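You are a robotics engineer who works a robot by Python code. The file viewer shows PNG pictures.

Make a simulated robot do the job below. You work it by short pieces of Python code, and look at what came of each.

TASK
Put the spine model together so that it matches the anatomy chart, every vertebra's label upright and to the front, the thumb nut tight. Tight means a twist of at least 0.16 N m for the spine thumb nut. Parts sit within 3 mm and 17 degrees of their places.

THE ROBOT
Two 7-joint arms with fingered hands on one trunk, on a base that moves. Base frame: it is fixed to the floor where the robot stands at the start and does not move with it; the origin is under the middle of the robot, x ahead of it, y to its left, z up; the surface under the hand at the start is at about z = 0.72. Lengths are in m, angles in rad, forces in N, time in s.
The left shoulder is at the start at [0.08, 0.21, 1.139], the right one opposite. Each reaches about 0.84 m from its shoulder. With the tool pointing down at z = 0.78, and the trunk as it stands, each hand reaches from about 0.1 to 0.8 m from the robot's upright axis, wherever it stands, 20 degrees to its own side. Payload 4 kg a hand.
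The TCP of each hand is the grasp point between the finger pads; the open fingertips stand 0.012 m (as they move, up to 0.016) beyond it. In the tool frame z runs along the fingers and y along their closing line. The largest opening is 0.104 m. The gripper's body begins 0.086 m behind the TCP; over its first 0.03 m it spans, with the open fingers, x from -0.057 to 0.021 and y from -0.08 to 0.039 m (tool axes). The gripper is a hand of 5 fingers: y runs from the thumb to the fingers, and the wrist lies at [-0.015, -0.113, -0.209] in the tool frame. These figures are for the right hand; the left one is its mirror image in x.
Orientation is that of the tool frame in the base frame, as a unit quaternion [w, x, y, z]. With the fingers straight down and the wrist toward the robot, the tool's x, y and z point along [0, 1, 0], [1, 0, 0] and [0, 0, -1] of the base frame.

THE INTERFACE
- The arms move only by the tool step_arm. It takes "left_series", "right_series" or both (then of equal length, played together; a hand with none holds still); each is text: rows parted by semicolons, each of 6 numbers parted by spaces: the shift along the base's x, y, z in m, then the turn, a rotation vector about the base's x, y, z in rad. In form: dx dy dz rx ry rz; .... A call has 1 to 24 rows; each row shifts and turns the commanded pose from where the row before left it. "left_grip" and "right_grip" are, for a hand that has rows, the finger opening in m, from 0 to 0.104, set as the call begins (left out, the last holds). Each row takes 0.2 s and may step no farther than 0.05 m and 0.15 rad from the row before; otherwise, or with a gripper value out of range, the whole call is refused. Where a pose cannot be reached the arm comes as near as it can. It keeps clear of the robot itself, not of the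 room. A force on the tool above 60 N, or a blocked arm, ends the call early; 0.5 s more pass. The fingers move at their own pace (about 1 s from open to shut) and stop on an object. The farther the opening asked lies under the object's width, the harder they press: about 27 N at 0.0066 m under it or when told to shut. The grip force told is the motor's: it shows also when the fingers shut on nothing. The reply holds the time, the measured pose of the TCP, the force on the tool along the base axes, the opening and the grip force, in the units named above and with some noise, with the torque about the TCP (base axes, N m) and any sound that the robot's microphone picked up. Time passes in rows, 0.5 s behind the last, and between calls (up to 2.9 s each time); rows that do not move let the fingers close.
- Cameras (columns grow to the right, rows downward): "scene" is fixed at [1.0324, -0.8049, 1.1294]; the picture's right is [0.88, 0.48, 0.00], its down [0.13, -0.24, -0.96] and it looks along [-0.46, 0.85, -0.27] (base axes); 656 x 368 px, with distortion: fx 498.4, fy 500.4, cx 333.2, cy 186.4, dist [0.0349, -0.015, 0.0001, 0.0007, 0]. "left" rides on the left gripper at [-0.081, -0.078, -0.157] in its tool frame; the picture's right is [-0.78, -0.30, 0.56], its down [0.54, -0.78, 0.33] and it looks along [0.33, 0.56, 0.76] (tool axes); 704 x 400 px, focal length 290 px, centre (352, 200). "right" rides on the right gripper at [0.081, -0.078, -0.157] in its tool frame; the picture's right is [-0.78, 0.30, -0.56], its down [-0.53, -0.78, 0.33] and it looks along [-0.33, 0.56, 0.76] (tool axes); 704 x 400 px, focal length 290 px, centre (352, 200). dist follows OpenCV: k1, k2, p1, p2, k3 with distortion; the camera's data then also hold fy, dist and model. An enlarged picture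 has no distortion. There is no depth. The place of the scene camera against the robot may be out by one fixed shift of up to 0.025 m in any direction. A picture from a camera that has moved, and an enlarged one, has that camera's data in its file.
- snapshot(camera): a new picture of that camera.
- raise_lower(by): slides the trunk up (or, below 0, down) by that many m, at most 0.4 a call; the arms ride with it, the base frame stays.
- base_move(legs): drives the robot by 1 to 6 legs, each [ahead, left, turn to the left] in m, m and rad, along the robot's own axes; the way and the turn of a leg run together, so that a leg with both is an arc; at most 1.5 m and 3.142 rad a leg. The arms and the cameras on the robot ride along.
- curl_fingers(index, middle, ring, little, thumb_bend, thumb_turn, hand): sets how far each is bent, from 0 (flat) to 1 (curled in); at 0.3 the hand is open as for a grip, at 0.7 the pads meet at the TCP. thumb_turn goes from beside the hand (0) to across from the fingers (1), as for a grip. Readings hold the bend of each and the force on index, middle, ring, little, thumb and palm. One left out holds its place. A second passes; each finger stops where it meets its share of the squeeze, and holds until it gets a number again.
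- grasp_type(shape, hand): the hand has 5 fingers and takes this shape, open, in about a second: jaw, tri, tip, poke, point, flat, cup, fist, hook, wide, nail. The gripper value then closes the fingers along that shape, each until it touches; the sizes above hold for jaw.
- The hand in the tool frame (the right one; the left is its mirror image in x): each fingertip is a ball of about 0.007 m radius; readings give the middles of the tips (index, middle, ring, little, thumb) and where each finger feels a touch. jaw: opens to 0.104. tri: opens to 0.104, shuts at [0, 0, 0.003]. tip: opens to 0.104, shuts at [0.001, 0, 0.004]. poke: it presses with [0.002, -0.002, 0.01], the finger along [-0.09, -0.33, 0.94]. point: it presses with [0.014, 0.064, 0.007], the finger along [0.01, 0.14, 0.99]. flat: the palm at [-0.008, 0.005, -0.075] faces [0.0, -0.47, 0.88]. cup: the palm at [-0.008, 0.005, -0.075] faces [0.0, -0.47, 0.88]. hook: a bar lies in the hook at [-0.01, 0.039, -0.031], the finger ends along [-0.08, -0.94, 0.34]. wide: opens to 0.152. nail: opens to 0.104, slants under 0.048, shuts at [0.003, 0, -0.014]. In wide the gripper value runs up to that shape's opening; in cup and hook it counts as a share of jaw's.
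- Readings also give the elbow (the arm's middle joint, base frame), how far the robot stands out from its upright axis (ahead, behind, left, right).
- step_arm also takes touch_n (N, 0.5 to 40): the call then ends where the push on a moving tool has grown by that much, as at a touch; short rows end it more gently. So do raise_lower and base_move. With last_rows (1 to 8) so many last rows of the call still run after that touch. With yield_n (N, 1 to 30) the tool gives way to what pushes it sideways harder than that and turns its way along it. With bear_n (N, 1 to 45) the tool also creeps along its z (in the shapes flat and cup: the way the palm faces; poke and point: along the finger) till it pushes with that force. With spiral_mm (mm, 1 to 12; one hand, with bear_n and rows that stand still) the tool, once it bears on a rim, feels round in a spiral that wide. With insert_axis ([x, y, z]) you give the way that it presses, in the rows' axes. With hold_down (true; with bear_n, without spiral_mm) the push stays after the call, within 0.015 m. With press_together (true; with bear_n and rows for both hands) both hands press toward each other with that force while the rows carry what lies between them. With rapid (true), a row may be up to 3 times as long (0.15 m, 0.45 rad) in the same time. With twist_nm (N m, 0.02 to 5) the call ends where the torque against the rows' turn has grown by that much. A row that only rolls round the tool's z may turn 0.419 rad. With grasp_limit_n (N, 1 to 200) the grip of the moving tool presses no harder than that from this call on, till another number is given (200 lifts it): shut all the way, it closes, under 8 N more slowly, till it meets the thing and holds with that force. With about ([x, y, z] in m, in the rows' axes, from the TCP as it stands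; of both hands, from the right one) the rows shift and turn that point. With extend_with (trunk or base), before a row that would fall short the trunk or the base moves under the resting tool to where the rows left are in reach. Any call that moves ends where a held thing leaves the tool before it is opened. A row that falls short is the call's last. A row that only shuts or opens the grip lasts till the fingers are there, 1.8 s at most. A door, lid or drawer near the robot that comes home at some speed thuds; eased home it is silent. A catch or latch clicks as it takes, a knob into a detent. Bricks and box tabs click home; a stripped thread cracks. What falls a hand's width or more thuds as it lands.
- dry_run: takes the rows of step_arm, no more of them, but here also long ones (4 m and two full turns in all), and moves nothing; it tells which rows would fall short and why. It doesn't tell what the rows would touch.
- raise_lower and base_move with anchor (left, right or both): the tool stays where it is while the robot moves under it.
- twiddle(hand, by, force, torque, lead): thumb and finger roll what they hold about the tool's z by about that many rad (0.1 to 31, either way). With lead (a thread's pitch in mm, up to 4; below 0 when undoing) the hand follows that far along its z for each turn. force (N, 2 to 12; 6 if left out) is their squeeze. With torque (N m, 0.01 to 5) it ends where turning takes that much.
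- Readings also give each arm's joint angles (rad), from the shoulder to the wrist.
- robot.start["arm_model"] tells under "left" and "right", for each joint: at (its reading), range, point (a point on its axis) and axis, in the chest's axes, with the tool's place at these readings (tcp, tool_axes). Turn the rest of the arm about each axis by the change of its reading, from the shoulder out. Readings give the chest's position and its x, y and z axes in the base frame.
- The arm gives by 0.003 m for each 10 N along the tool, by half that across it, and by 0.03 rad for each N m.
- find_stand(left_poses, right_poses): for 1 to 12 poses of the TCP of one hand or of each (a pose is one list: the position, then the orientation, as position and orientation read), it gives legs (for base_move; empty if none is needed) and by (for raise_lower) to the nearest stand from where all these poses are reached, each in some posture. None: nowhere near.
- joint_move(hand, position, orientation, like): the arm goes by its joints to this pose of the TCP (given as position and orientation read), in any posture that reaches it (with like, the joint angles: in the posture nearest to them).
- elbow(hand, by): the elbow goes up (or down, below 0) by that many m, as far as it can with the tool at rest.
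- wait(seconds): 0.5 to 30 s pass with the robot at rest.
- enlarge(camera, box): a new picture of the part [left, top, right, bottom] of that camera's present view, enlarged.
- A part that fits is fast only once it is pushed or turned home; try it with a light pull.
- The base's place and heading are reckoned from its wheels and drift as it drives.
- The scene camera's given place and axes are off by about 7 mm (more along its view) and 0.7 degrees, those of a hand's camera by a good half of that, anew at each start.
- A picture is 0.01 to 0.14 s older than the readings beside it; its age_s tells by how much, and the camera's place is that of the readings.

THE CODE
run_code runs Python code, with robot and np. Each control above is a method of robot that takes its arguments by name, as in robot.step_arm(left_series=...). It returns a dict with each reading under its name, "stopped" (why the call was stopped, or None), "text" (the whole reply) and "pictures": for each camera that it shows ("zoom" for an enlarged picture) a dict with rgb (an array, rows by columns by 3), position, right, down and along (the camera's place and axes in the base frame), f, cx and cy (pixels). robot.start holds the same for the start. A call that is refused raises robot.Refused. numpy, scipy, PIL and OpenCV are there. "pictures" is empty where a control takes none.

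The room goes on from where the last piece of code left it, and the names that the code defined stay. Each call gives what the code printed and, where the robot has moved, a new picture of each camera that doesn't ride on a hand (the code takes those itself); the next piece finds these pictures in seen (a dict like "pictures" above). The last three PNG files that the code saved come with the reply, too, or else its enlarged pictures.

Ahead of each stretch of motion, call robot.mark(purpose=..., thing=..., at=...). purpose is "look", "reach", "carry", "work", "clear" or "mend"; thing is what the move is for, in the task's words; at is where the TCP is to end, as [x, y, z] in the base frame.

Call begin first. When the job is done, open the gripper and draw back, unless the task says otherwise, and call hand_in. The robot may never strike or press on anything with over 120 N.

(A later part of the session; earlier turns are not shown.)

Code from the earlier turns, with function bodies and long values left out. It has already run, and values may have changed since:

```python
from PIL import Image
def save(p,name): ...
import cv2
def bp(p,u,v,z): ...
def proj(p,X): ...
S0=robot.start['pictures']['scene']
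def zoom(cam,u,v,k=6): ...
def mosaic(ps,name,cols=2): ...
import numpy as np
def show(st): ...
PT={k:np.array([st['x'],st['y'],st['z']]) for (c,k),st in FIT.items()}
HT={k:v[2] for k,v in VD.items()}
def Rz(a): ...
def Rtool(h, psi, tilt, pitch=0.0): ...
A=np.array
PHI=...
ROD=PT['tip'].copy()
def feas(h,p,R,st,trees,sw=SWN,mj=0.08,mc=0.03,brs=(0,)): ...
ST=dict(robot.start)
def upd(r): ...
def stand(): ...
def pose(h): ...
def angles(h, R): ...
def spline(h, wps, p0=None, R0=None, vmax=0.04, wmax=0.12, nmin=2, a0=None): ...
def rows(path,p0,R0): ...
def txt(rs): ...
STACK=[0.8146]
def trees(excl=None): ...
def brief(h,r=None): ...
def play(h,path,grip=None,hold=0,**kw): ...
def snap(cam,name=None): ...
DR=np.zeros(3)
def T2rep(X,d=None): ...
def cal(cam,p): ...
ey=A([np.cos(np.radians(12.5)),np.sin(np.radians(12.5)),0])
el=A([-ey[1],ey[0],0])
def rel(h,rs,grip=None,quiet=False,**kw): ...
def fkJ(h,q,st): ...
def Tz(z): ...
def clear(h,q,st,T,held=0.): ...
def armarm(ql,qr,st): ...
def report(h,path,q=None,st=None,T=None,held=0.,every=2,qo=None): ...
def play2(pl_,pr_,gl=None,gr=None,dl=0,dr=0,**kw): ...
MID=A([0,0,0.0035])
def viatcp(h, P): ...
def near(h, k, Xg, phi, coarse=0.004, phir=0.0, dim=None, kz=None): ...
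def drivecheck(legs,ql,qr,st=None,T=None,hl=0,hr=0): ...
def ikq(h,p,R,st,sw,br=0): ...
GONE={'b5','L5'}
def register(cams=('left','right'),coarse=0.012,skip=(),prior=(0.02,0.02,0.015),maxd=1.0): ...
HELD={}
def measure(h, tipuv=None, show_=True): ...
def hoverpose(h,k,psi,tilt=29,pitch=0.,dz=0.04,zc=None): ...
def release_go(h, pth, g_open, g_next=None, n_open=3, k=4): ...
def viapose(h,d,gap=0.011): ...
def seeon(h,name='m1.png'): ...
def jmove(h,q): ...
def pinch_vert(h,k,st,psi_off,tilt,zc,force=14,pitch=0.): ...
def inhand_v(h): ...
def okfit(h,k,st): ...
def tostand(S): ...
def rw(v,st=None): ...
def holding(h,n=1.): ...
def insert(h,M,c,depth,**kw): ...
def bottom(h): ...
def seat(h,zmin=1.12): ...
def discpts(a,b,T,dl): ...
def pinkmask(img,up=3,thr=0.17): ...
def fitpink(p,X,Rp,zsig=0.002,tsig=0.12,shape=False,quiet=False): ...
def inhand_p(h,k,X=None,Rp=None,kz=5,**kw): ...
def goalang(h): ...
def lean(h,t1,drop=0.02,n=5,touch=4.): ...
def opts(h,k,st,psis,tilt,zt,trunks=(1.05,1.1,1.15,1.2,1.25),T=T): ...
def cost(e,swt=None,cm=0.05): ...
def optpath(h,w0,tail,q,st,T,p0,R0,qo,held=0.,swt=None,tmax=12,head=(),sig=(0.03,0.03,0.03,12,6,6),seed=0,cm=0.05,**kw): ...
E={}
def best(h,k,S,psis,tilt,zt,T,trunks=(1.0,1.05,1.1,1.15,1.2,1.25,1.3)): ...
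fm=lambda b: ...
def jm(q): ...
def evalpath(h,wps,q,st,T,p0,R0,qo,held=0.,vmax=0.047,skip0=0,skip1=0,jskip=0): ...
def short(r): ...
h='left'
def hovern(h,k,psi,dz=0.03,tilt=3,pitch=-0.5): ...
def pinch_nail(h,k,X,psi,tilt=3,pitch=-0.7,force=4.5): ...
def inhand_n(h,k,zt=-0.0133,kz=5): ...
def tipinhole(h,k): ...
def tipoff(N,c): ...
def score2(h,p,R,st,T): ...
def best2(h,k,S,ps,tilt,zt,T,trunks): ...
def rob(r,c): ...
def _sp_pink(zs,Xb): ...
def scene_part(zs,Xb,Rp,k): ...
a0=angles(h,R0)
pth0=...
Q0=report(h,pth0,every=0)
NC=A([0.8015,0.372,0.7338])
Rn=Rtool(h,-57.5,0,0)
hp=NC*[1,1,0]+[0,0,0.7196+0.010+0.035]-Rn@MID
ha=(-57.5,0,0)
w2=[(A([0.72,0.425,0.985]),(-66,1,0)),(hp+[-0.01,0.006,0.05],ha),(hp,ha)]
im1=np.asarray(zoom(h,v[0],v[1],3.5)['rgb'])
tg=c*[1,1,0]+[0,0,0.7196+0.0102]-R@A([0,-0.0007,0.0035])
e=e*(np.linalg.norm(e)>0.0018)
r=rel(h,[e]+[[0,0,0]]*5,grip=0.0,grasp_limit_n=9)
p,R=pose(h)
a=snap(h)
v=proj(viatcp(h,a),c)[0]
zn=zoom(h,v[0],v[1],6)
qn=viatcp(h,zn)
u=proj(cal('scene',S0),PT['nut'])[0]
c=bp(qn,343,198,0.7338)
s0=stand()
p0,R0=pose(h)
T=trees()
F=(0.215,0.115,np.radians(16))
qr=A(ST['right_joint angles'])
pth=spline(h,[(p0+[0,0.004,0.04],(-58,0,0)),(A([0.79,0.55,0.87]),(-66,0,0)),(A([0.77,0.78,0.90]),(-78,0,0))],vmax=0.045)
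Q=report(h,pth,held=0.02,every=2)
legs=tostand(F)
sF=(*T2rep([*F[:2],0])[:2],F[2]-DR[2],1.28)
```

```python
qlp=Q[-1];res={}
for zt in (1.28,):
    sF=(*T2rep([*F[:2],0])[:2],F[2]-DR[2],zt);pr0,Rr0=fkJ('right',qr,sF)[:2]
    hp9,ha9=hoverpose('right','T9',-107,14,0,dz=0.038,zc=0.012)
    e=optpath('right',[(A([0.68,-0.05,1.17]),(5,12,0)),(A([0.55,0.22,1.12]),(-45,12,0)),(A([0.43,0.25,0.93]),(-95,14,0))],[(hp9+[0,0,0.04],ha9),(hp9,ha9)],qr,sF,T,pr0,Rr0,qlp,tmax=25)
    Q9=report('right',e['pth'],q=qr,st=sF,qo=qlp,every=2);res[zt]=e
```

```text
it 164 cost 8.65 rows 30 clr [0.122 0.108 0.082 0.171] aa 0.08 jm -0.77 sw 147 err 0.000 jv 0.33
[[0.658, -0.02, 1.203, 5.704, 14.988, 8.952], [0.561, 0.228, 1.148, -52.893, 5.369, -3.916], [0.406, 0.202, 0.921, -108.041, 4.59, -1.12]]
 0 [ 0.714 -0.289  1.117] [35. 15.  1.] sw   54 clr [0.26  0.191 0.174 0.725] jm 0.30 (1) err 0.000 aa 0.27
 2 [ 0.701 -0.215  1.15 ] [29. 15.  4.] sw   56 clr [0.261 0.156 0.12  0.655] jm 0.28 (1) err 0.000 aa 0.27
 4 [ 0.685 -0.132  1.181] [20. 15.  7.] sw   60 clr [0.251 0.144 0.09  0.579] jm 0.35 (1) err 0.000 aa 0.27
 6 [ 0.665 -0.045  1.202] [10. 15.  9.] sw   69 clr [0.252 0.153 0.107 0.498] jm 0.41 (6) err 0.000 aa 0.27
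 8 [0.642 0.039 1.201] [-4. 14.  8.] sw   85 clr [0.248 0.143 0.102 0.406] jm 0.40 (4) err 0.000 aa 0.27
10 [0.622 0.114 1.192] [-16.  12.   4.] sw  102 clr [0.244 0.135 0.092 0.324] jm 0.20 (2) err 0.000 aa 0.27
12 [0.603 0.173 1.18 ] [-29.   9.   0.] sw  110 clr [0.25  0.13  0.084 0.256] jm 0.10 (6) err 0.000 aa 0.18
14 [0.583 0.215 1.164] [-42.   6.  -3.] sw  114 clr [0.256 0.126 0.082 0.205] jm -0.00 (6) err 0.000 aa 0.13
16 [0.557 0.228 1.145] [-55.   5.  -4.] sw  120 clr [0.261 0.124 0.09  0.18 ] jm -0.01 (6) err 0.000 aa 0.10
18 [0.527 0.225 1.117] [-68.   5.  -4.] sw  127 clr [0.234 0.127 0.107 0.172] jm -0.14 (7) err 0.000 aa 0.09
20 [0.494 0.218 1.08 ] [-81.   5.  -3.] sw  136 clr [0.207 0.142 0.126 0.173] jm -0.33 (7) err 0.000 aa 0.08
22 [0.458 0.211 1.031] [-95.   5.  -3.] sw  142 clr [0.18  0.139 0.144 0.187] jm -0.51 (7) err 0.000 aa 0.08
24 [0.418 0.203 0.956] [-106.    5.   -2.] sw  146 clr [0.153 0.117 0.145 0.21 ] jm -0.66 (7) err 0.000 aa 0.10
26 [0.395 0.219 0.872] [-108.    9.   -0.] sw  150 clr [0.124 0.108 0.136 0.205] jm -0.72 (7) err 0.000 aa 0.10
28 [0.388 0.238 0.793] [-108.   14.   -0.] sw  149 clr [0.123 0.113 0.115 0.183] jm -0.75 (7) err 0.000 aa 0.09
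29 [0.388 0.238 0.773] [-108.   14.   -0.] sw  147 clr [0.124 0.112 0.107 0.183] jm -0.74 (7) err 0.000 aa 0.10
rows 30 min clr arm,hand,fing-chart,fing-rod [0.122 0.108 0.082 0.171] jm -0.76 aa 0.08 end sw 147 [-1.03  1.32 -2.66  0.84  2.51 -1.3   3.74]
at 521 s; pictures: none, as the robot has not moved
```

```python
R9=Rtool('right',*ha9);g9=hp9-[0,0,0.038]
for zt in (1.25,1.3):
  for sw in (0,30,60,90,120):
    for br in (0,1):
        q=ikq('right',g9,R9,(*sF[:3],zt),sw,br)
        if q is not None: print(zt,sw,br,q.round(2),'jm %.2f'%jm(q).min(),clear('right',q,(*sF[:3],zt),T).round(3),'aa %.2f'%armarm(qlp,q,(*sF[:3],zt)))
for sw in (30,60,90):
    q=ikq('right',T2rep(ROD)+[0.03,0,0.02],Rtool('right',101,14),(*sF[:3],1.3),sw);print('rod',sw,q.round(2))
print(qr)
for zt in (1.15,1.25,1.32):
  for sw in (-20,0,20,40):
    q=ikq('left',g9,Rtool('left',72,14),(*sF[:3],zt),sw)
    if q is not None: print('left',zt,sw,q.round(2),'jm %.2f'%jm(q).min(),clear('left',q,(*sF[:3],zt),T).round(3),'aa %.2f'%armarm(q,qr,(*sF[:3],zt)))
```

```text
1.25 0 0 [-1.27  0.54  0.    0.8  -0.03 -2.03 -2.79] jm -0.02 [0.145 0.113 0.097 0.183] aa 0.21
1.25 0 1 [-1.27  0.54  0.    0.8   3.11  2.03  0.35] jm -0.25 [0.145 0.113 0.097 0.183] aa 0.21
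1.25 30 0 [-0.92  0.62 -0.77  0.8   0.55 -1.98 -2.58] jm 0.03 [0.105 0.113 0.097 0.183] aa 0.21
1.25 30 1 [-0.92  0.62 -0.77  0.8  -2.6   1.98  0.56] jm 0.03 [0.105 0.113 0.097 0.183] aa 0.21
1.25 60 0 [-0.77  0.8  -1.37  0.8   1.08 -1.83 -2.43] jm 0.18 [0.077 0.113 0.097 0.183] aa 0.21
1.25 60 1 [-0.77  0.8  -1.37  0.8  -2.06  1.83  0.71] jm 0.18 [0.077 0.113 0.097 0.183] aa 0.21
1.25 90 0 [-0.78  1.   -1.85  0.8   1.57 -1.63 -2.38] jm 0.38 [0.084 0.113 0.097 0.183] aa 0.19
1.25 90 1 [-0.78  1.   -1.85  0.8  -1.57  1.63  0.76] jm 0.38 [0.084 0.113 0.097 0.183] aa 0.19
1.25 120 0 [-0.89  1.18 -2.28  0.8   2.05 -1.43 -2.43] jm 0.28 [0.122 0.113 0.097 0.183] aa 0.16
1.25 120 1 [-0.89  1.18 -2.28  0.8  -1.09  1.43  0.71] jm 0.28 [0.122 0.113 0.097 0.183] aa 0.16
1.3 0 0 [-1.27  0.6   0.    0.54 -0.03 -1.82 -2.79] jm 0.18 [0.144 0.113 0.097 0.183] aa 0.23
1.3 0 1 [-1.27  0.6   0.    0.54  3.12  1.82  0.36] jm -0.25 [0.144 0.113 0.097 0.183] aa 0.23
1.3 30 0 [-1.04  0.65 -0.69  0.54  0.51 -1.79 -2.65] jm 0.22 [0.139 0.113 0.097 0.183] aa 0.24
1.3 30 1 [-1.04  0.65 -0.69  0.54 -2.63  1.79  0.49] jm 0.22 [0.139 0.113 0.097 0.183] aa 0.24
1.3 60 0 [-0.92  0.76 -1.28  0.54  1.03 -1.69 -2.55] jm 0.31 [0.123 0.113 0.097 0.183] aa 0.23
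1.3 60 1 [-0.92  0.76 -1.28  0.54 -2.11  1.69  0.59] jm 0.31 [0.123 0.113 0.097 0.183] aa 0.23
1.3 90 0 [-0.92  0.9  -1.79  0.54  1.54 -1.56 -2.51] jm 0.44 [0.127 0.113 0.097 0.183] aa 0.20
1.3 90 1 [-0.92  0.9  -1.79  0.54 -1.6   1.56  0.63] jm 0.44 [0.127 0.113 0.097 0.183] aa 0.20
1.3 120 0 [-0.99  1.03 -2.26  0.54  2.05 -1.43 -2.54] jm 0.31 [0.126 0.113 0.097 0.183] aa 0.16
1.3 120 1 [-0.99  1.03 -2.26  0.54 -1.09  1.43  0.6 ] jm 0.31 [0.126 0.113 0.097 0.183] aa 0.16
rod 30 [-0.5   1.26 -0.55  0.91  1.08 -1.55 -0.33]
rod 60 [-0.33  1.43 -1.06  0.91  1.55 -1.33 -0.27]
rod 90 [-0.27  1.65 -1.53  0.91  2.04 -1.1  -0.32]
[ 1.555  1.292 -0.972  1.122  1.7   -1.712 -0.731]
left 1.15 -20 [ 2.53  0.37  2.45  1.99 -0.91 -1.9   2.16] jm -0.66 [0.128 0.121 0.096 0.185] aa 0.18
left 1.15 0 [ 1.61  0.26 -3.14  1.99 -0.62 -2.1   2.39] jm -0.58 [0.085 0.121 0.096 0.185] aa 0.18
left 1.15 20 [ 0.68  0.37 -2.45  1.99 -0.25 -2.23  2.71] jm -0.22 [0.061 0.121 0.096 0.185] aa 0.18
left 1.15 40 [ 0.24  0.58 -2.24  1.99  0.17 -2.24  3.09] jm -0.23 [0.049 0.121 0.096 0.185] aa 0.18
left 1.25 -20 [ 2.43  0.36  2.59  1.67 -0.81 -1.65  2.39] jm -0.56 [0.145 0.121 0.096 0.185] aa 0.26
left 1.25 0 [ 1.61  0.28 -3.14  1.67 -0.54 -1.82  2.6 ] jm -0.58 [0.143 0.121 0.096 0.185] aa 0.26
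left 1.25 20 [ 0.79  0.36 -2.59  1.67 -0.24 -1.91  2.85] jm -0.03 [0.141 0.121 0.096 0.185] aa 0.26
left 1.25 40 [ 0.3   0.52 -2.38  1.67  0.09 -1.93  3.12] jm -0.12 [0.066 0.121 0.096 0.185] aa 0.26
left 1.32 -20 [ 2.46  0.3   2.58  1.4  -0.79 -1.49  2.53] jm -0.59 [0.154 0.121 0.096 0.185] aa 0.27
left 1.32 0 [ 1.61  0.23 -3.14  1.4  -0.53 -1.62  2.71] jm -0.58 [0.153 0.121 0.096 0.185] aa 0.27
left 1.32 20 [ 0.75  0.3  -2.58  1.4  -0.24 -1.71  2.92] jm -0.01 [0.148 0.121 0.096 0.185] aa 0.27
left 1.32 40 [ 0.25  0.44 -2.38  1.4   0.06 -1.73 -3.14] jm -0.14 [0.084 0.121 0.096 0.185] aa 0.27
at 521 s; pictures: none, as the robot has not moved
```

```python
zt=1.29;sF=(*sF[:3],zt);pr0,Rr0=fkJ('right',qr,sF)[:2];ha9u=(ha9[0]+360,ha9[1],ha9[2])
e=optpath('right',[(A([0.60,-0.08,1.16]),(90,12,0)),(A([0.46,0.12,1.08]),(165,12,0)),(A([0.40,0.22,0.92]),(232,14,0))],[(hp9+[0,0,0.04],ha9u),(hp9,ha9u)],qr,sF,T,pr0,Rr0,qlp,tmax=22,swt=(45,100))
Q9=report('right',e['pth'],q=qr,st=sF,qo=qlp,every=3);E['t9']=e
vp9=T2rep(ROD)+0.03*ey+[0,0,0.027]
e2=optpath('right',[(A([0.41,0.25,0.92]),(232,14,0)),(A([0.47,0.30,1.10]),(170,14,0)),(A([0.53,0.38,1.16]),(122,14,0))],[(vp9,(101,14,0))],Q9[-1],sF,T,hp9,R9,qlp,held=0.035,tmax=15,sig=(0.03,0.03,0.03,12,1,1),skip1=3) if False else None
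pth2=spline('right',[(A([0.41,0.25,0.92]),(232,14,0)),(A([0.47,0.30,1.10]),(170,14,0)),(A([0.53,0.38,1.16]),(122,14,0)),(vp9,(101,14,0))],p0=hp9,R0=R9,vmax=0.045);Q2=report('right',pth2,q=Q9[-1],st=sF,qo=qlp,every=3,held=0.035)
```

```text
it 105 cost 2.83 rows 35 clr [0.052 0.089 0.051 0.183] aa 0.11 jm 0.23 sw 99 err 0.000 jv 0.15
[[0.635, -0.07, 1.151, 88.694, 10.706, -0.789], [0.443, 0.14, 1.069, 153.857, 12.689, -0.878], [0.392, 0.21, 0.943, 233.753, 11.817, -1.138]]
 0 [ 0.714 -0.292  1.123] [39. 15. -0.] sw   53 clr [0.262 0.193 0.175 0.726] jm 0.29 (6) err 0.000 aa 0.27
 3 [ 0.69  -0.201  1.141] [58. 12. -1.] sw   58 clr [0.254 0.127 0.093 0.624] jm 0.26 (6) err 0.000 aa 0.27
 6 [ 0.655 -0.112  1.15 ] [78. 11. -1.] sw   65 clr [0.224 0.104 0.055 0.522] jm 0.29 (6) err 0.000 aa 0.27
 9 [ 0.61  -0.033  1.147] [98. 11. -1.] sw   71 clr [0.196 0.093 0.053 0.432] jm 0.34 (6) err 0.000 aa 0.27
12 [0.541 0.045 1.125] [119.  12.  -1.] sw   75 clr [0.16  0.095 0.084 0.349] jm 0.42 (6) err 0.000 aa 0.27
15 [0.473 0.109 1.092] [139.  12.  -1.] sw   77 clr [0.11  0.123 0.127 0.274] jm 0.51 (6) err 0.000 aa 0.24
18 [0.437 0.147 1.062] [159.  13.  -1.] sw   77 clr [0.068 0.129 0.143 0.248] jm 0.48 (6) err 0.000 aa 0.19
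21 [0.42  0.167 1.038] [179.  12.  -1.] sw   78 clr [0.063 0.142 0.15  0.247] jm 0.39 (6) err 0.000 aa 0.17
24 [0.406 0.182 1.014] [-160.   12.   -1.] sw   82 clr [0.069 0.151 0.155 0.241] jm 0.32 (6) err 0.000 aa 0.15
27 [0.397 0.196 0.979] [-140.   12.   -1.] sw   89 clr [0.084 0.123 0.156 0.225] jm 0.30 (6) err 0.000 aa 0.12
30 [0.391 0.219 0.916] [-120.   12.   -1.] sw   97 clr [0.097 0.098 0.151 0.205] jm 0.32 (6) err 0.000 aa 0.11
33 [0.388 0.238 0.794] [-108.   14.   -0.] sw  103 clr [0.11  0.113 0.115 0.183] jm 0.44 (6) err 0.000 aa 0.17
34 [0.388 0.238 0.773] [-108.   14.   -0.] sw  103 clr [0.115 0.112 0.107 0.183] jm 0.47 (6) err 0.000 aa 0.18
rows 35 min clr arm,hand,fing-chart,fing-rod [0.063 0.089 0.051 0.183] jm 0.26 aa 0.11 end sw 103 [-0.82  1.08 -2.04  0.79  1.78 -1.54 -2.39]
 0 [0.391 0.239 0.792] [-110.   14.   -0.] sw  102 clr [0.108 0.105 0.089 0.18 ] jm 0.44 (6) err 0.000 aa 0.18
 3 [0.408 0.249 0.91 ] [-126.   14.   -0.] sw  101 clr [0.086 0.06  0.125 0.171] jm 0.32 (6) err 0.000 aa 0.14
 6 [0.427 0.262 0.99 ] [-146.   14.   -0.] sw  103 clr [0.109 0.066 0.146 0.154] jm 0.31 (6) err 0.000 aa 0.15
 9 [0.445 0.277 1.048] [-165.   14.   -0.] sw  105 clr [0.156 0.101 0.16  0.14 ] jm 0.35 (6) err 0.000 aa 0.15
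12 [0.465 0.295 1.091] [175.  14.  -0.] sw  105 clr [0.187 0.108 0.17  0.114] jm 0.40 (5) err 0.000 aa 0.15
15 [0.489 0.318 1.126] [155.  14.  -0.] sw  104 clr [0.199 0.093 0.174 0.097] jm 0.36 (5) err 0.000 aa 0.16
18 [0.516 0.35  1.153] [136.  14.  -0.] sw  103 clr [0.207 0.09  0.186 0.078] jm 0.37 (2) err 0.000 aa 0.16
21 [0.534 0.4   1.159] [116.  14.  -0.] sw  104 clr [0.213 0.081 0.218 0.049] jm 0.35 (2) err 0.000 aa 0.13
24 [0.541 0.471 1.152] [101.  14.  -0.] sw  107 clr [0.213 0.076 0.271 0.008] jm 0.37 (2) err 0.000 aa 0.06
rows 25 min clr arm,hand,fing-chart,fing-rod [0.086 0.057 0.089 0.008] jm 0.30 aa 0.06 end sw 107 [-0.31  1.8  -1.79  0.87  2.35 -1.04 -0.41]
at 521 s; pictures: none, as the robot has not moved
```

```python
s0=stand();up=1.29-s0[3];st1=(*s0[:3],1.29)
def F2N(p,ps):
    v=Rz(-sF[2])@(A(p)-[sF[0],sF[1],0]);return Rz(s0[2])@v+[s0[0],s0[1],0],ps+np.degrees(s0[2]-sF[2])
pL,psL=F2N([0.50,0.73,1.10],-30);pR,psR=F2N([0.625,-0.07,1.185],90);print(pL,psL,pR,psR)
pl0,Rl0=pose('left');pr0,Rr0=pose('right')
pl=spline('left',[(A([0.81,0.6,1.04]),(-60,0,0)),(pL,(psL,0,0))],p0=pl0+[0,0,up],R0=Rl0,vmax=0.045);Ql=report('left',pl,st=st1,held=0.02,every=0)
pr=spline('right',[(pR,(psR,11,0))],p0=pr0+[0,0,up],R0=Rr0,vmax=0.045);Qr=report('right',pr,st=st1,every=0,qo=Ql[-1])
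print(A([clear('left',ST['left_joint angles'],(*s0[:3],s0[3]+d),T) for d in np.linspace(0,up,5)]).min(0))
drivecheck(tostand(F),Ql[-1],Qr[-1],st=st1,hl=0.02)
w9=[(A([0.45,0.13,1.08]),(154,12,0)),(A([0.392,0.21,0.943]),(234,12,0)),(hp9+[0,0,0.04],ha9u),(hp9,ha9u)]
pr1,Rr1=fkJ('right',Qr[-1],sF)[:2];Q9=report('right',spline('right',w9,p0=pr1,R0=Rr1,vmax=0.047,wmax=0.135),q=Qr[-1],st=sF,qo=Ql[-1],every=3)
```

```text
[0.809  0.8772 1.1   ] -64.1883393710576 [0.4628 0.1452 1.185 ] 55.811660628942406
rows 14 min clr arm,hand,fing-chart,fing-rod [0.145 0.11  0.251 0.204] jm 0.38 aa 0.27 end sw 59 [ 1.42  1.34 -1.08  1.08  1.72 -1.63 -1.14]
rows 10 min clr arm,hand,fing-chart,fing-rod [0.291 0.176 0.176 0.28 ] jm 0.23 aa 0.27 end sw 74 [ 1.38  1.54 -1.18  1.68  2.23 -1.7  -0.78]
[0.1077 0.1125 0.2428 0.2105]
end [0.211 0.111 0.258 1.29 ] base ok True left [0.215 0.181 0.531 0.18 ] right [0.242 0.13  0.087 0.297]
 0 [ 0.613 -0.056  1.18 ] [93. 11.  0.] sw   75 clr [0.237 0.125 0.083 0.462] jm 0.33 (6) err 0.000 aa 0.27
 3 [0.542 0.023 1.146] [114.  12.   0.] sw   79 clr [0.191 0.11  0.094 0.373] jm 0.44 (6) err 0.000 aa 0.27
 6 [0.481 0.093 1.109] [136.  12.   0.] sw   81 clr [0.148 0.13  0.127 0.292] jm 0.53 (6) err 0.000 aa 0.25
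 9 [0.445 0.137 1.073] [159.  12.  -0.] sw   82 clr [0.094 0.135 0.142 0.255] jm 0.51 (6) err 0.000 aa 0.20
12 [0.423 0.162 1.043] [-179.   12.   -0.] sw   82 clr [0.082 0.145 0.149 0.252] jm 0.42 (6) err 0.000 aa 0.17
15 [0.406 0.18  1.013] [-157.   12.   -0.] sw   85 clr [0.081 0.153 0.155 0.241] jm 0.33 (6) err 0.000 aa 0.14
18 [0.395 0.2   0.969] [-135.   12.   -0.] sw   92 clr [0.091 0.12  0.157 0.222] jm 0.31 (6) err 0.000 aa 0.11
21 [0.389 0.23  0.874] [-113.   13.   -0.] sw  100 clr [0.099 0.105 0.144 0.197] jm 0.36 (6) err 0.000 aa 0.13
24 [0.388 0.238 0.773] [-108.   14.   -0.] sw  102 clr [0.114 0.112 0.107 0.183] jm 0.46 (6) err 0.000 aa 0.18
rows 25 min clr arm,hand,fing-chart,fing-rod [0.079 0.102 0.081 0.183] jm 0.31 aa 0.10 end sw 102 [-0.82  1.07 -2.03  0.79  1.77 -1.55 -2.39]
at 521 s; pictures: none, as the robot has not moved
```

```python
robot.mark(purpose='carry',thing='thumb nut',at=[0.5,0.73,1.1])
r=upd(robot.raise_lower(by=float(up)));print(r['stopped'],ST['left_finger forces'])
if holding('left'):
    pl=spline('left',[(A([0.81,0.6,1.04]),(-60,0,0)),(pL,(psL,0,0))],vmax=0.045);pr=spline('right',[(pR,(psR,11,0))],vmax=0.035,wmax=0.09)
    r=play2(pl,pr)
    if not short(r):
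        robot.mark(purpose='reach',thing='T9 vertebra',at=[float(x) for x in hp9-[0,0,0.038]])
        r=upd(robot.grasp_type(shape='tip',hand='right'))
        drivecheck(tostand(F),ST['left_joint angles'],ST['right_joint angles'],hl=0.02)
        r=upd(robot.base_move(legs=[[float(x) for x in l] for l in tostand(F)]));print(r['stopped'],stand());brief('left');brief('right');print(ST['left_finger forces'],ST.get('left_touch'))
        mosaic([np.asarray(snap('left')['rgb']),np.asarray(snap('right')['rgb'])],'m1.png')
```

```text
None [7.8, 0.0, 0.1, 0.0, 7.7, 0.0]
left t 528.6 p [0.8096 0.8764 1.1015] ang [-64.    0.2  -0.3] F [0.3, -1.0, -0.7] w 0.0244 gf 9.3 sw 59 q [1.424, 1.346, -1.082, 1.068, 1.738, -1.628, -1.147] zc 1.2907 stop None
right t 528.6 p [0.4626 0.1459 1.1879] ang [55.6 11.1 -0.1] F [-0.1, 0.1, 0.1] w 0.0448 gf 0.1 sw 67 q [1.351, 1.463, -1.094, 1.698, 2.161, -1.763, -0.717] zc 1.2907 stop None
end [0.211 0.111 0.258 1.291] base ok True left [0.216 0.185 0.535 0.184] right [0.232 0.133 0.09  0.295]
None (0.2082, 0.1088, 0.25, 1.2908)
left t 532.1 p [0.508  0.7231 1.1019] ang [-30.3   0.1  -0.2] F [-0.3, -0.8, -1.0] w 0.0245 gf 9.3 sw 59 q [1.422, 1.346, -1.082, 1.065, 1.738, -1.628, -1.148] zc 1.2908 stop None
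right t 532.1 p [ 0.6244 -0.0786  1.1862] ang [89.3 11.  -0.2] F [0.3, 0.0, 0.5] w 0.104 gf 0.0 sw 67 q [1.349, 1.463, -1.094, 1.698, 2.161, -1.761, -0.714] zc 1.2908 stop None
[7.4, 0.0, 0.1, 0.0, 7.4, 0.0] [[-0.0009, 0.0131, 0.0035], None, None, None, [-0.0014, -0.0138, 0.0022]]
at 532 s; pictures: scene, m1.png
```

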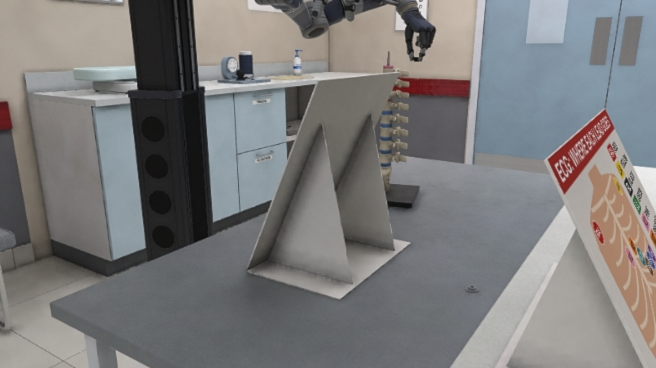

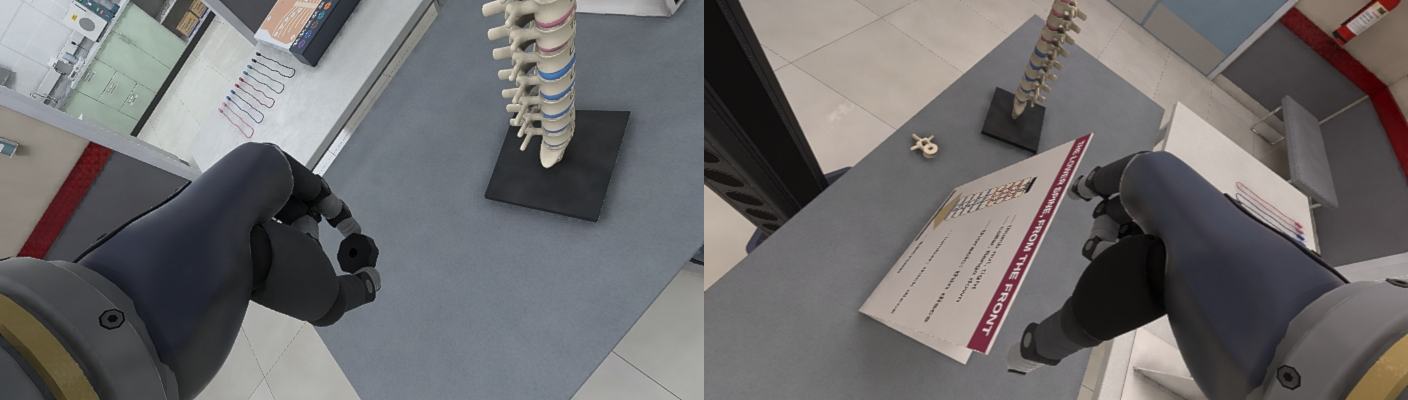

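```python
a=snap('right');qa_=cal('right',a);ims=[];ZZ={}
for k in ('T9','chTL','chTR','chBR'):
    v=proj(qa_,PT[k])[0];z=zoom('right',v[0],v[1],6);ZZ[k]=z;u=proj(cal('right',z),PT[k])[0];o=np.asarray(z['rgb']).copy();print(k,u)
    cv2.drawMarker(o,(int(u[0]),int(u[1])),(0,255,0),cv2.MARKER_CROSS,9,1);ims.append(o)
mosaic(ims,'m1.png')
```

```text
T9 [351.855 200.079]
chTL [351.9948 200.1544]
chTR [352.0881 199.8527]
chBR [352.1518 199.9771]
at 532 s; pictures: m1.png
```

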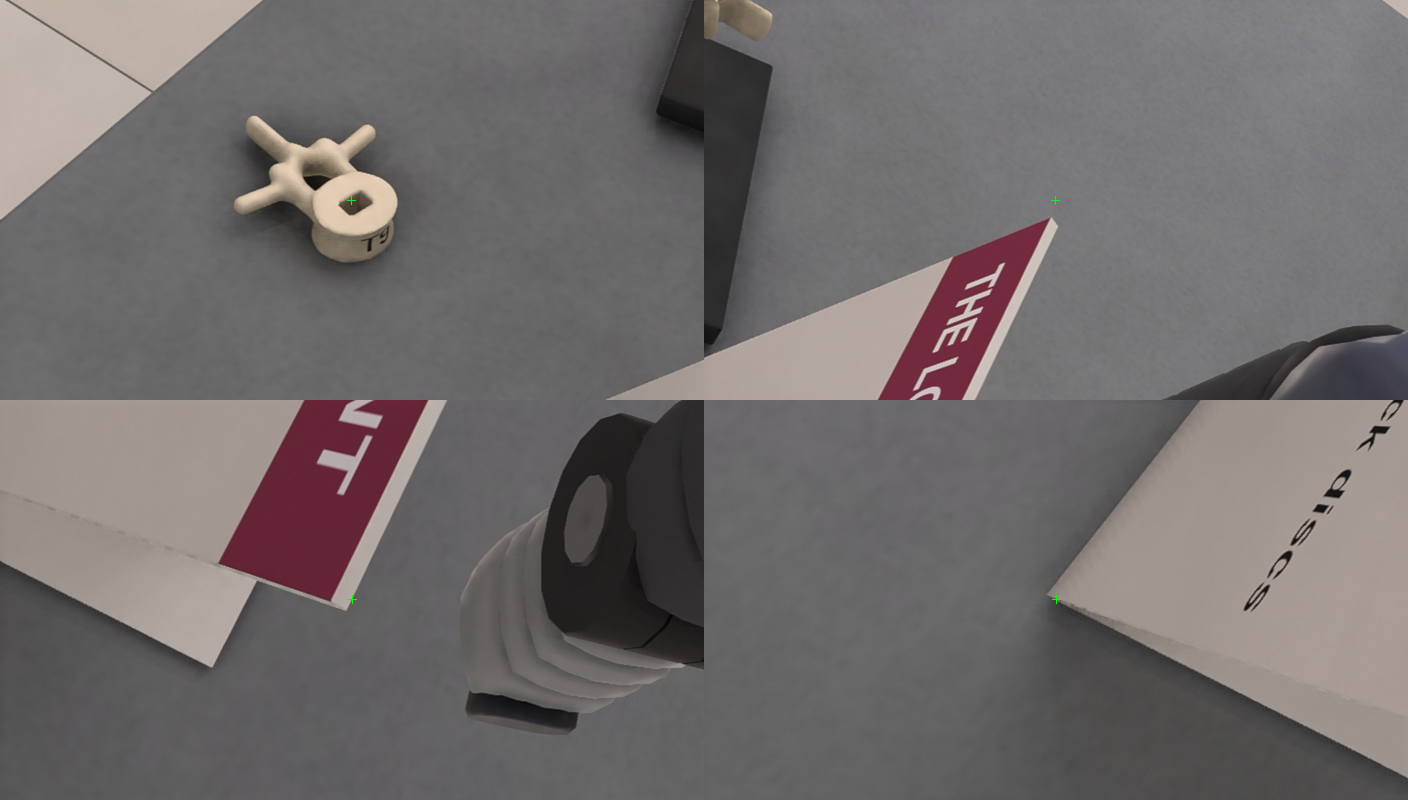

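```python
register(cams=('right',),coarse=0.008,prior=(0.01,0.01,0.003))
h='right';T=trees();hp9,ha9=hoverpose('right','T9',-107,14,0,dz=0.038,zc=0.012);ha9u=(ha9[0]+360,ha9[1],ha9[2])
w9=[(A([0.45,0.13,1.08]),(154,12,0)),(A([0.392,0.21,0.943]),(234,12,0)),(hp9+[0,0,0.04],ha9u),(hp9,ha9u)]
pth=spline(h,w9,vmax=0.048,wmax=0.14);Q=report(h,pth,every=0);rs=rows(pth,*pose(h));print(len(rs),max(np.linalg.norm(x[:3]) for x in rs),max(np.linalg.norm(x[3:]) for x in rs))
d=robot.dry_run(right_series=txt(rs[:24]));print(d['text'][:600])
```

```text
right T9 d [ 1.9 -0.6] dphi -0.6; 
drift [-0.0057  0.0106  0.0215] res mm [ 0. -0.]
rows 24 min clr arm,hand,fing-chart,fing-rod [0.073 0.102 0.082 0.182] jm 0.27 aa 0.10 end sw 103 [-0.83  1.07 -2.03  0.77  1.77 -1.55 -2.41]
24 0.04659690000907122 0.13598445808050208
every row is in reach
right fingertips at the last pose, as now bent (base frame): [[0.372, 0.184, 0.771], [0.372, 0.249, 0.817], [0.356, 0.257, 0.821], [0.345, 0.263, 0.825], [0.409, 0.296, 0.771]]
at 532 s; pictures: scene, dot.png
```

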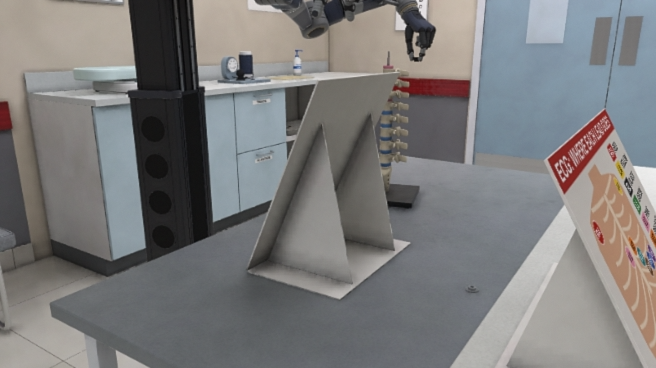

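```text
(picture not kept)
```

```python
r=play(h,pth,grip=0.054)
if not short(r):
    st=near(h,'T9',T2rep(A([*PT['T9'][:2],0.7196+HT['T9']])),np.radians(PHI['T9'])-DR[2],coarse=0.008,phir=np.radians(10));print(show(st),okfit(h,'T9',st));save(st['p'],'m1.png')
```

```text
right t 537.4 p [0.3883 0.2384 0.7742] ang [-108.1   13.8   -0.1] F [0.1, 0.8, 0.8] w 0.0542 gf 0.1 sw 92 q [-0.824, 1.011, -1.866, 0.754, 1.606, -1.618, -2.407] zc 1.291 stop None
x 0.3870 y 0.2360 z 0.7390 phi 161.1 2a 32.8 2b 27.6 hole 11.1 x 7.1 med 0.22 True
at 537 s; pictures: scene, m1.png
```

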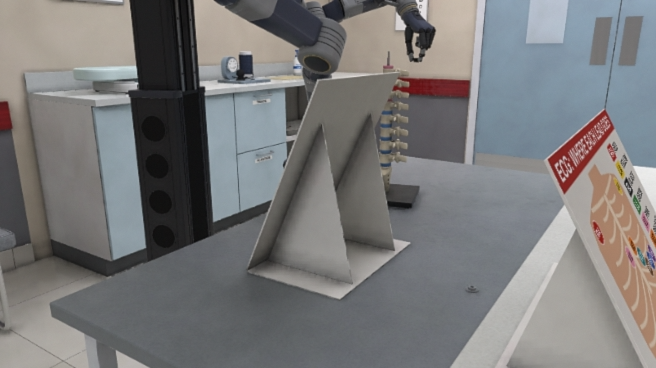

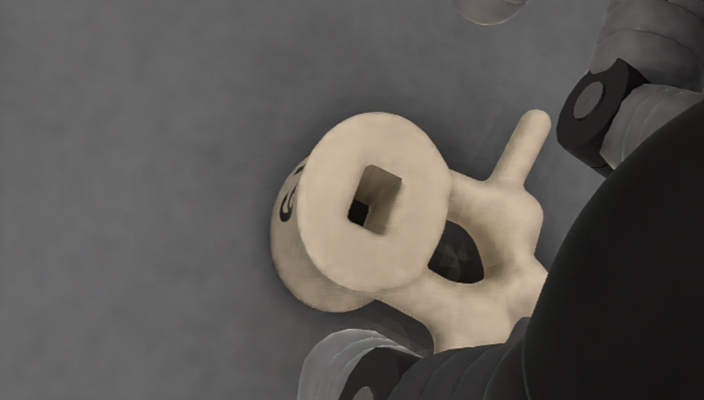

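```python
s2=pinch_vert('right','T9',st,0,14,0.0118)
vp,va=viapose('right',0.031*ey);print(vp,va)
if holding(h):
    robot.mark(purpose='carry',thing='T9 vertebra',at=[float(x) for x in T2rep(A([ROD[0],ROD[1],STACK[0]+0.015]))])
    p0,R0=pose(h);a0=angles(h,R0);a0[0]+=360
    wps=[(p0+[0.002,0.001,0.045],a0),(A([0.41,0.25,0.92]),(232,14,0)),(A([0.47,0.30,1.10]),(170,14,0)),(A([0.54,0.39,1.16]),(120,14,0)),(vp,va)]
    pth=spline(h,wps,vmax=0.047,wmax=0.135,a0=a0);Q=report(h,pth,held=0.035,every=3)
    if min(jm(q).min() for q in Q)>0.15:
        r=play(h,pth,hold=1);print(ST[h+'_finger forces']);POL=lambda d:d>0
        if not short(r): s=inhand_v(h);M=measure(h)
```

```text
err [-0.641 -0.965  0.396] F [0.3, -0.5, -0.1] [0.0, 0.1, 0.1, 0.1, 0.1, 0.0]
right t 541.6 p [0.3867 0.2362 0.7348] ang [-108.6   14.2    0.3] F [-0.1, 0.1, -0.4] w 0.0259 gf 14.0 sw 92 q [-0.922, 0.93, -1.834, 0.571, 1.59, -1.559, -2.482] zc 1.2909 stop None
[12.6, 0.0, 0.0, 0.0, 12.8, 0.1] [[0.0006, 0.0154, 0.0041], None, None, None, [0.0009, -0.0168, 0.0031]]
x 0.3879 y 0.2366 z 0.7390 phi 163.8 2a 32.8 2b 27.5 hole 11.2 x 7.0 med 0.25
in tool [ 0.002  -0.0008 -0.0038]
[0.5454 0.4706 1.151 ] [98.8038 14.1504  0.3438]
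 0 [0.387 0.236 0.755] [-109.   14.    0.] sw   92 clr [0.113 0.114 0.078 0.184] jm 0.42 (6) err 0.000 aa 0.20
 3 [0.402 0.245 0.878] [-120.   14.    0.] sw   90 clr [0.084 0.076 0.116 0.178] jm 0.25 (6) err 0.000 aa 0.15
 6 [0.423 0.259 0.976] [-142.   14.   -0.] sw   94 clr [0.102 0.061 0.143 0.158] jm 0.23 (6) err 0.000 aa 0.14
 9 [0.443 0.275 1.044] [-164.   14.   -0.] sw   99 clr [0.146 0.099 0.16  0.141] jm 0.29 (6) err 0.000 aa 0.15
12 [0.465 0.295 1.093] [174.  14.  -0.] sw  100 clr [0.173 0.108 0.17  0.113] jm 0.39 (6) err 0.000 aa 0.15
15 [0.497 0.324 1.13 ] [152.  14.  -0.] sw  101 clr [0.191 0.088 0.174 0.091] jm 0.40 (5) err 0.000 aa 0.17
18 [0.532 0.366 1.156] [130.  14.  -0.] sw  102 clr [0.205 0.089 0.191 0.066] jm 0.38 (2) err 0.000 aa 0.21
21 [0.544 0.431 1.157] [108.  14.   0.] sw  106 clr [0.215 0.077 0.238 0.03 ] jm 0.36 (2) err 0.000 aa 0.20
23 [0.545 0.471 1.151] [99. 14.  0.] sw  108 clr [0.216 0.077 0.27  0.011] jm 0.37 (2) err 0.000 aa 0.17
rows 24 min clr arm,hand,fing-chart,fing-rod [0.084 0.057 0.078 0.011] jm 0.22 aa 0.14 end sw 108 [-0.33  1.8  -1.81  0.84  2.36 -1.03 -0.39]
right t 548.4 p [0.5462 0.47   1.1497] ang [98.4 14.2 -0. ] F [0.4, -0.9, 0.3] w 0.0257 gf 14.0 sw 88 q [-0.305, 1.658, -1.485, 0.883, 1.983, -1.124, -0.26] zc 1.2902 stop None
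[12.7, 0.0, 0.0, 0.0, 12.6, 0.0]
moved in hand: 0.07 -0.02 mm, -0.2 deg; size 1.000 0.989
scene: bottom over tip 11.6 mm, right of tip 28.91 mm, slope 2.00 deg, tip moved 0.4 px | by hand: 9.7, 31.18
tip predicted at [168. 126.] in the crop
at 548 s; pictures: scene, m1.png
```

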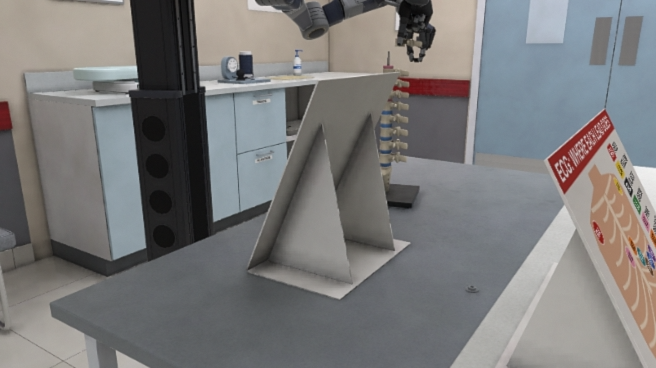

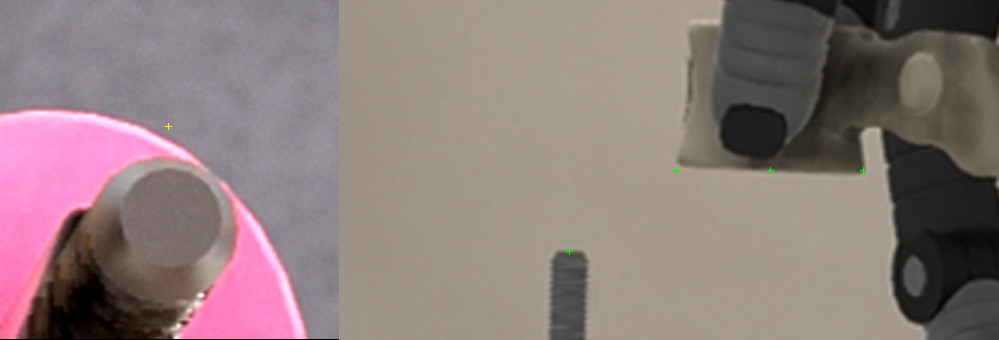

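```python
M['sl']=2.2;r=insert(h,M,(171,216),0.027)
```

```text
tip [0.5161 0.4613 1.123 ] vs expected [ 2.  -2.3 -1.9] scene disagrees by 0.46 mm
turn deg [ 0.5 -2.2  0.6]
right t 549.6 p [0.5157 0.4632 1.1421] ang [98.8 12.3 -0. ] F [0.3, -1.0, 0.3] w 0.0257 gf 14.3 sw 89 q [-0.278, 1.658, -1.508, 1.038, 1.918, -1.058, -0.148] zc 1.2902 stop None
err mm [-1.7  0.8  0.9] [12.6, 0.0, 0.1, 0.1, 12.6, 0.0]
scene: bottom over tip 3.4 mm, right of tip -0.78 mm, slope 0.00 deg, tip moved -0.4 px | by hand: 2.0, -0.01
tip predicted at [168. 129.] in the crop
correct mm [0.58 0.22]
right t 552.1 p [0.5176 0.4625 1.1123] ang [99. 12. -0.] F [0.3, 0.4, 0.6] w 0.0257 gf 13.6 sw 90 q [-0.271, 1.611, -1.546, 1.056, 1.899, -0.998, -0.164] zc 1.2901 stop None
hole - tip mm [  1.42  -0.91 -25.9 ] [12.6, 0.0, 0.1, 0.0, 12.7, 0.1]
at 552 s; pictures: scene, m1.png
```

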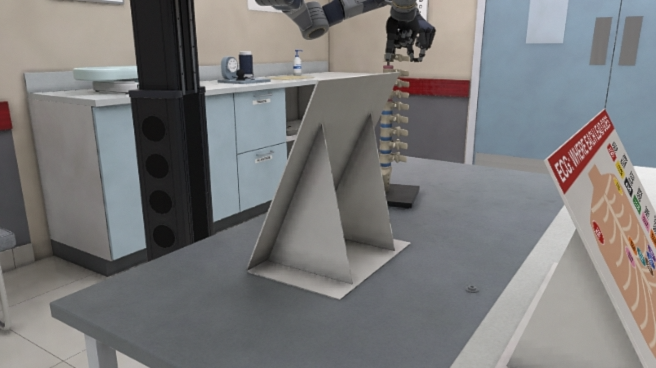

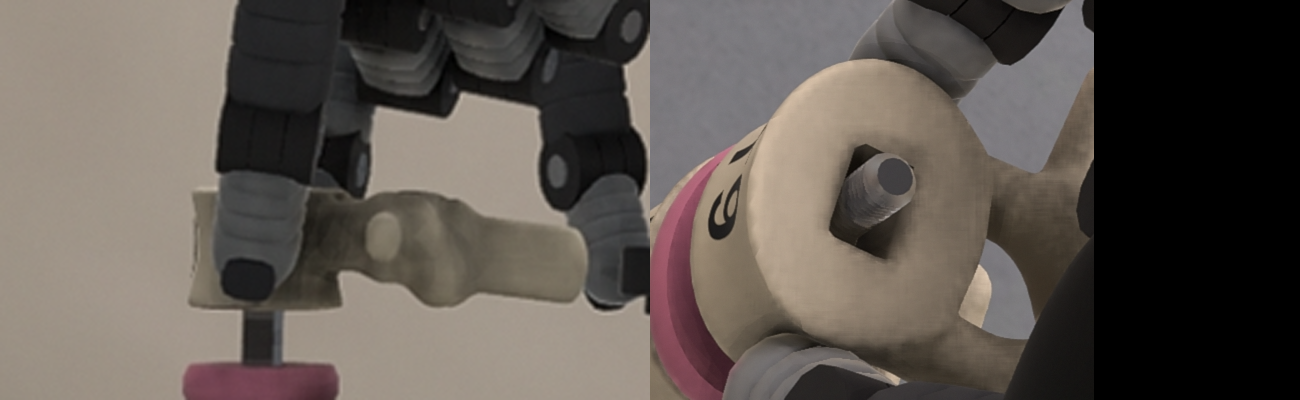

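```python
r=rel(h,[[0,0,-0.003]]*2+[[0,0,-0.002]]*5,touch_n=2.2);print(bottom(h),STACK[0],ST[h+'_finger forces']);seeon(h)
u=proj(cal('scene',S0),PT['collar'])[0];z=np.asarray(zoom('scene',u[0],u[1],6)['rgb']);Image.fromarray(cv2.resize(z[146:226,258:398],None,fx=6,fy=6,interpolation=cv2.INTER_CUBIC)).save('m2.png')
s0=stand();T=Tz(1.106)
opts('right','collar',s0,[10,25,40,55,70,85],0,0.714,trunks=(1.0,1.05,1.1,1.15,1.2),T=T)
```

```text
right t 553.9 p [0.5172 0.464  1.1018] ang [99.  12.   0.1] F [0.6, 0.6, 0.3] w 0.0257 gf 14.0 sw 90 q [-0.269, 1.59, -1.55, 1.061, 1.881, -0.984, -0.164] zc 1.29 stop stopped in row 6 (right hand): the force on the tool changed by as much as was asked; the commanded pose now lies on the row's line, as far along as the tool got
1.0874908080418721 1.0866 [12.9, 0.0, 0.0, 0.1, 12.7, 0.1]
   right collar psi 10 hc 0.083 1.00:80..90
   right collar psi 25 hc 0.090 1.00:60..110 1.05:60..100
   right collar psi 40 hc 0.101 1.00:60..120 1.05:50..120 1.10:60..110 1.15:90..90
   right collar psi 55 hc 0.091 1.00:60..120 1.05:50..120 1.10:60..120 1.15:80..100
   right collar psi 70 hc 0.091 1.00:60..120 1.05:60..120 1.10:70..110
   right collar psi 85 hc 0.100 1.00:90..110 1.05:90..100
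at 554 s; pictures: scene, m1.png, m2.png
```

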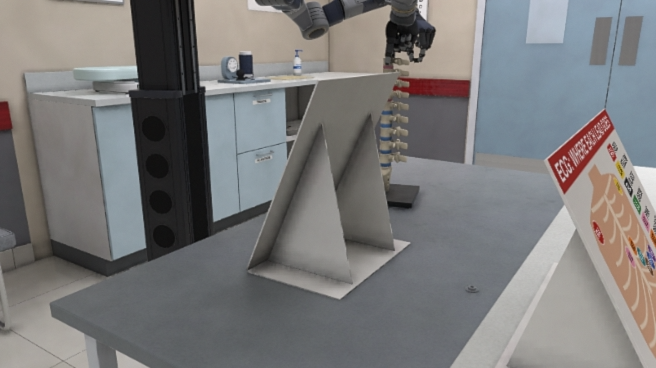

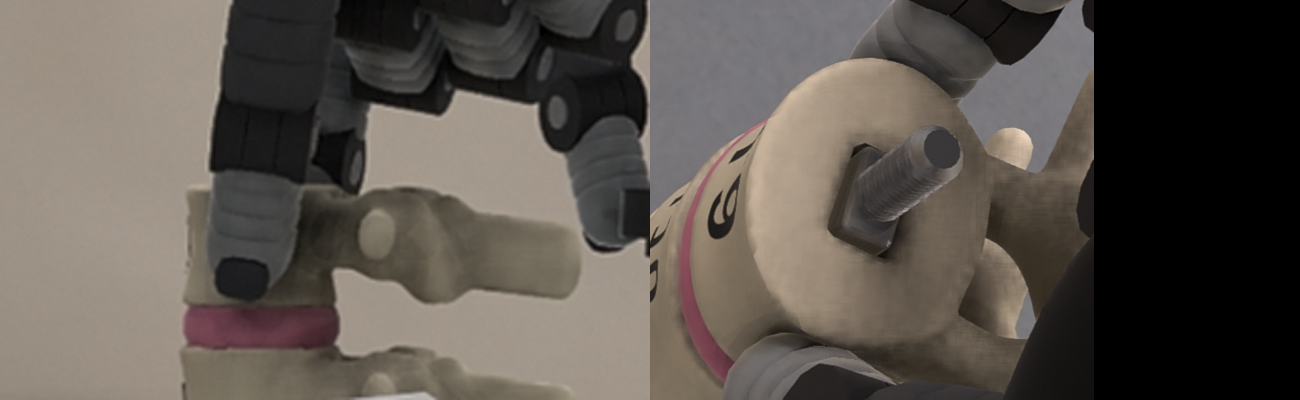

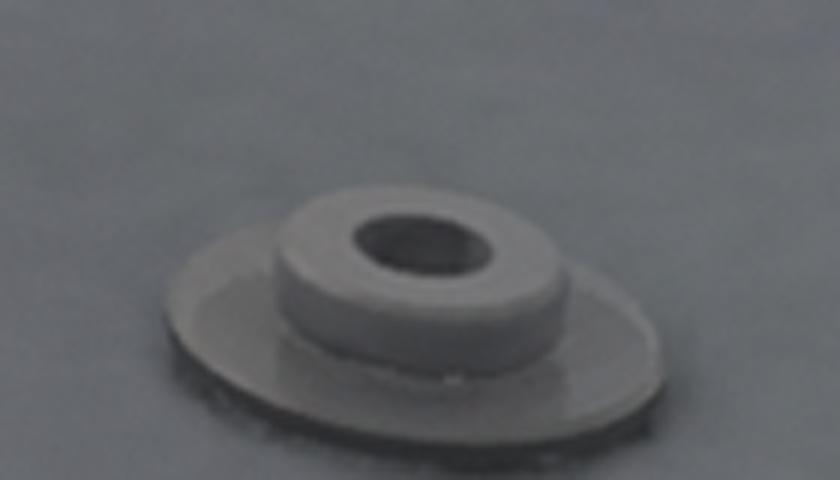

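```python
STACK[0]=1.1068;T=trees();p0,R0=pose(h);a0=angles(h,R0);qa=A(ST['right_joint angles']);ql=A(ST['left_joint angles'])
pth0=spline(h,[(p0+[0,0,0.028]+0.002*ey,a0),(p0+[0,0,0.048]+0.02*ey-0.01*el,a0+[-1,-1,0]),(p0+[0,0,0.058]+0.05*ey-0.07*el,a0+[-6,-3,0])],vmax=0.04);Q0=report(h,pth0,every=0)
for zt,ps in ((1.07,50),(1.05,55)):
    dn=s0[3]-zt;hp,ha=hovern(h,'collar',ps,tilt=0,pitch=-0.7)
    for off in ([0,0,0],[0,-0.06,0.0]):
        pth=spline(h,[(A([0.68,0.2,1.18]),(75,5,0)),(A([0.80,0.04+off[1],1.13]),(60,2,0)),(hp+[0,0,dn]+off,ha)],p0=pth0[-1][0],R0=pth0[-1][1],vmax=0.045);Q=report(h,pth,q=Q0[-1],every=0)
        print('   down',[clear(h,Q[-1],(*s0[:3],s0[3]-d),T)[:2].round(3).tolist() for d in np.linspace(0,dn,7)])
        for sw in (70,100): 
            q=ikq(h,hp+[0,0,dn]+off,Rtool(h,*ha),s0,sw);print('   sw',sw,min(clear(h,q,(*s0[:3],s0[3]-d),T)[0] for d in np.linspace(0,dn,7)).round(3))
print(clear('left',ql,(*s0[:3],1.05),T))
```

```text
rows 5 min clr arm,hand,fing-chart,fing-rod [0.153 0.036 0.207 0.009] jm 0.46 aa 0.15 end sw 91 [-0.05  1.71 -1.5   1.17  1.91 -1.07 -0.14]
rows 16 min clr arm,hand,fing-chart,fing-rod [0.082 0.079 0.083 0.073] jm 0.39 aa 0.20 end sw 87 [ 0.9   1.33 -1.66  1.18  1.63 -0.77 -0.42]
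   down [[0.082, 0.079], [0.054, 0.07], [0.034, 0.074], [0.026, 0.089], [0.032, 0.099], [0.041, 0.099], [0.052, 0.099]]
   sw 70 0.019
   sw 100 0.028
rows 17 min clr arm,hand,fing-chart,fing-rod [0.095 0.082 0.083 0.073] jm 0.39 aa 0.20 end sw 83 [ 1.02  1.3  -1.61  1.15  1.69 -0.85 -0.6 ]
   down [[0.095, 0.082], [0.072, 0.073], [0.057, 0.078], [0.054, 0.092], [0.062, 0.093], [0.07, 0.093], [0.077, 0.087]]
   sw 70 0.048
   sw 100 0.057
rows 16 min clr arm,hand,fing-chart,fing-rod [0.097 0.09  0.082 0.072] jm 0.39 aa 0.20 end sw 85 [ 0.9   1.35 -1.61  1.16  1.71 -0.86 -0.55]
   down [[0.097, 0.09], [0.066, 0.074], [0.041, 0.073], [0.03, 0.086], [0.036, 0.098], [0.047, 0.098], [0.059, 0.098]]
   sw 70 0.024
   sw 100 0.032
rows 17 min clr arm,hand,fing-chart,fing-rod [0.109 0.093 0.083 0.073] jm 0.39 aa 0.20 end sw 82 [ 1.    1.32 -1.56  1.12  1.76 -0.94 -0.72]
   down [[0.109, 0.093], [0.083, 0.078], [0.064, 0.076], [0.059, 0.089], [0.067, 0.093], [0.074, 0.093], [0.083, 0.089]]
   sw 70 0.056
   sw 100 0.063
[0.1976 0.1648 0.5107 0.1722]
at 554 s; pictures: none, as the robot has not moved
```

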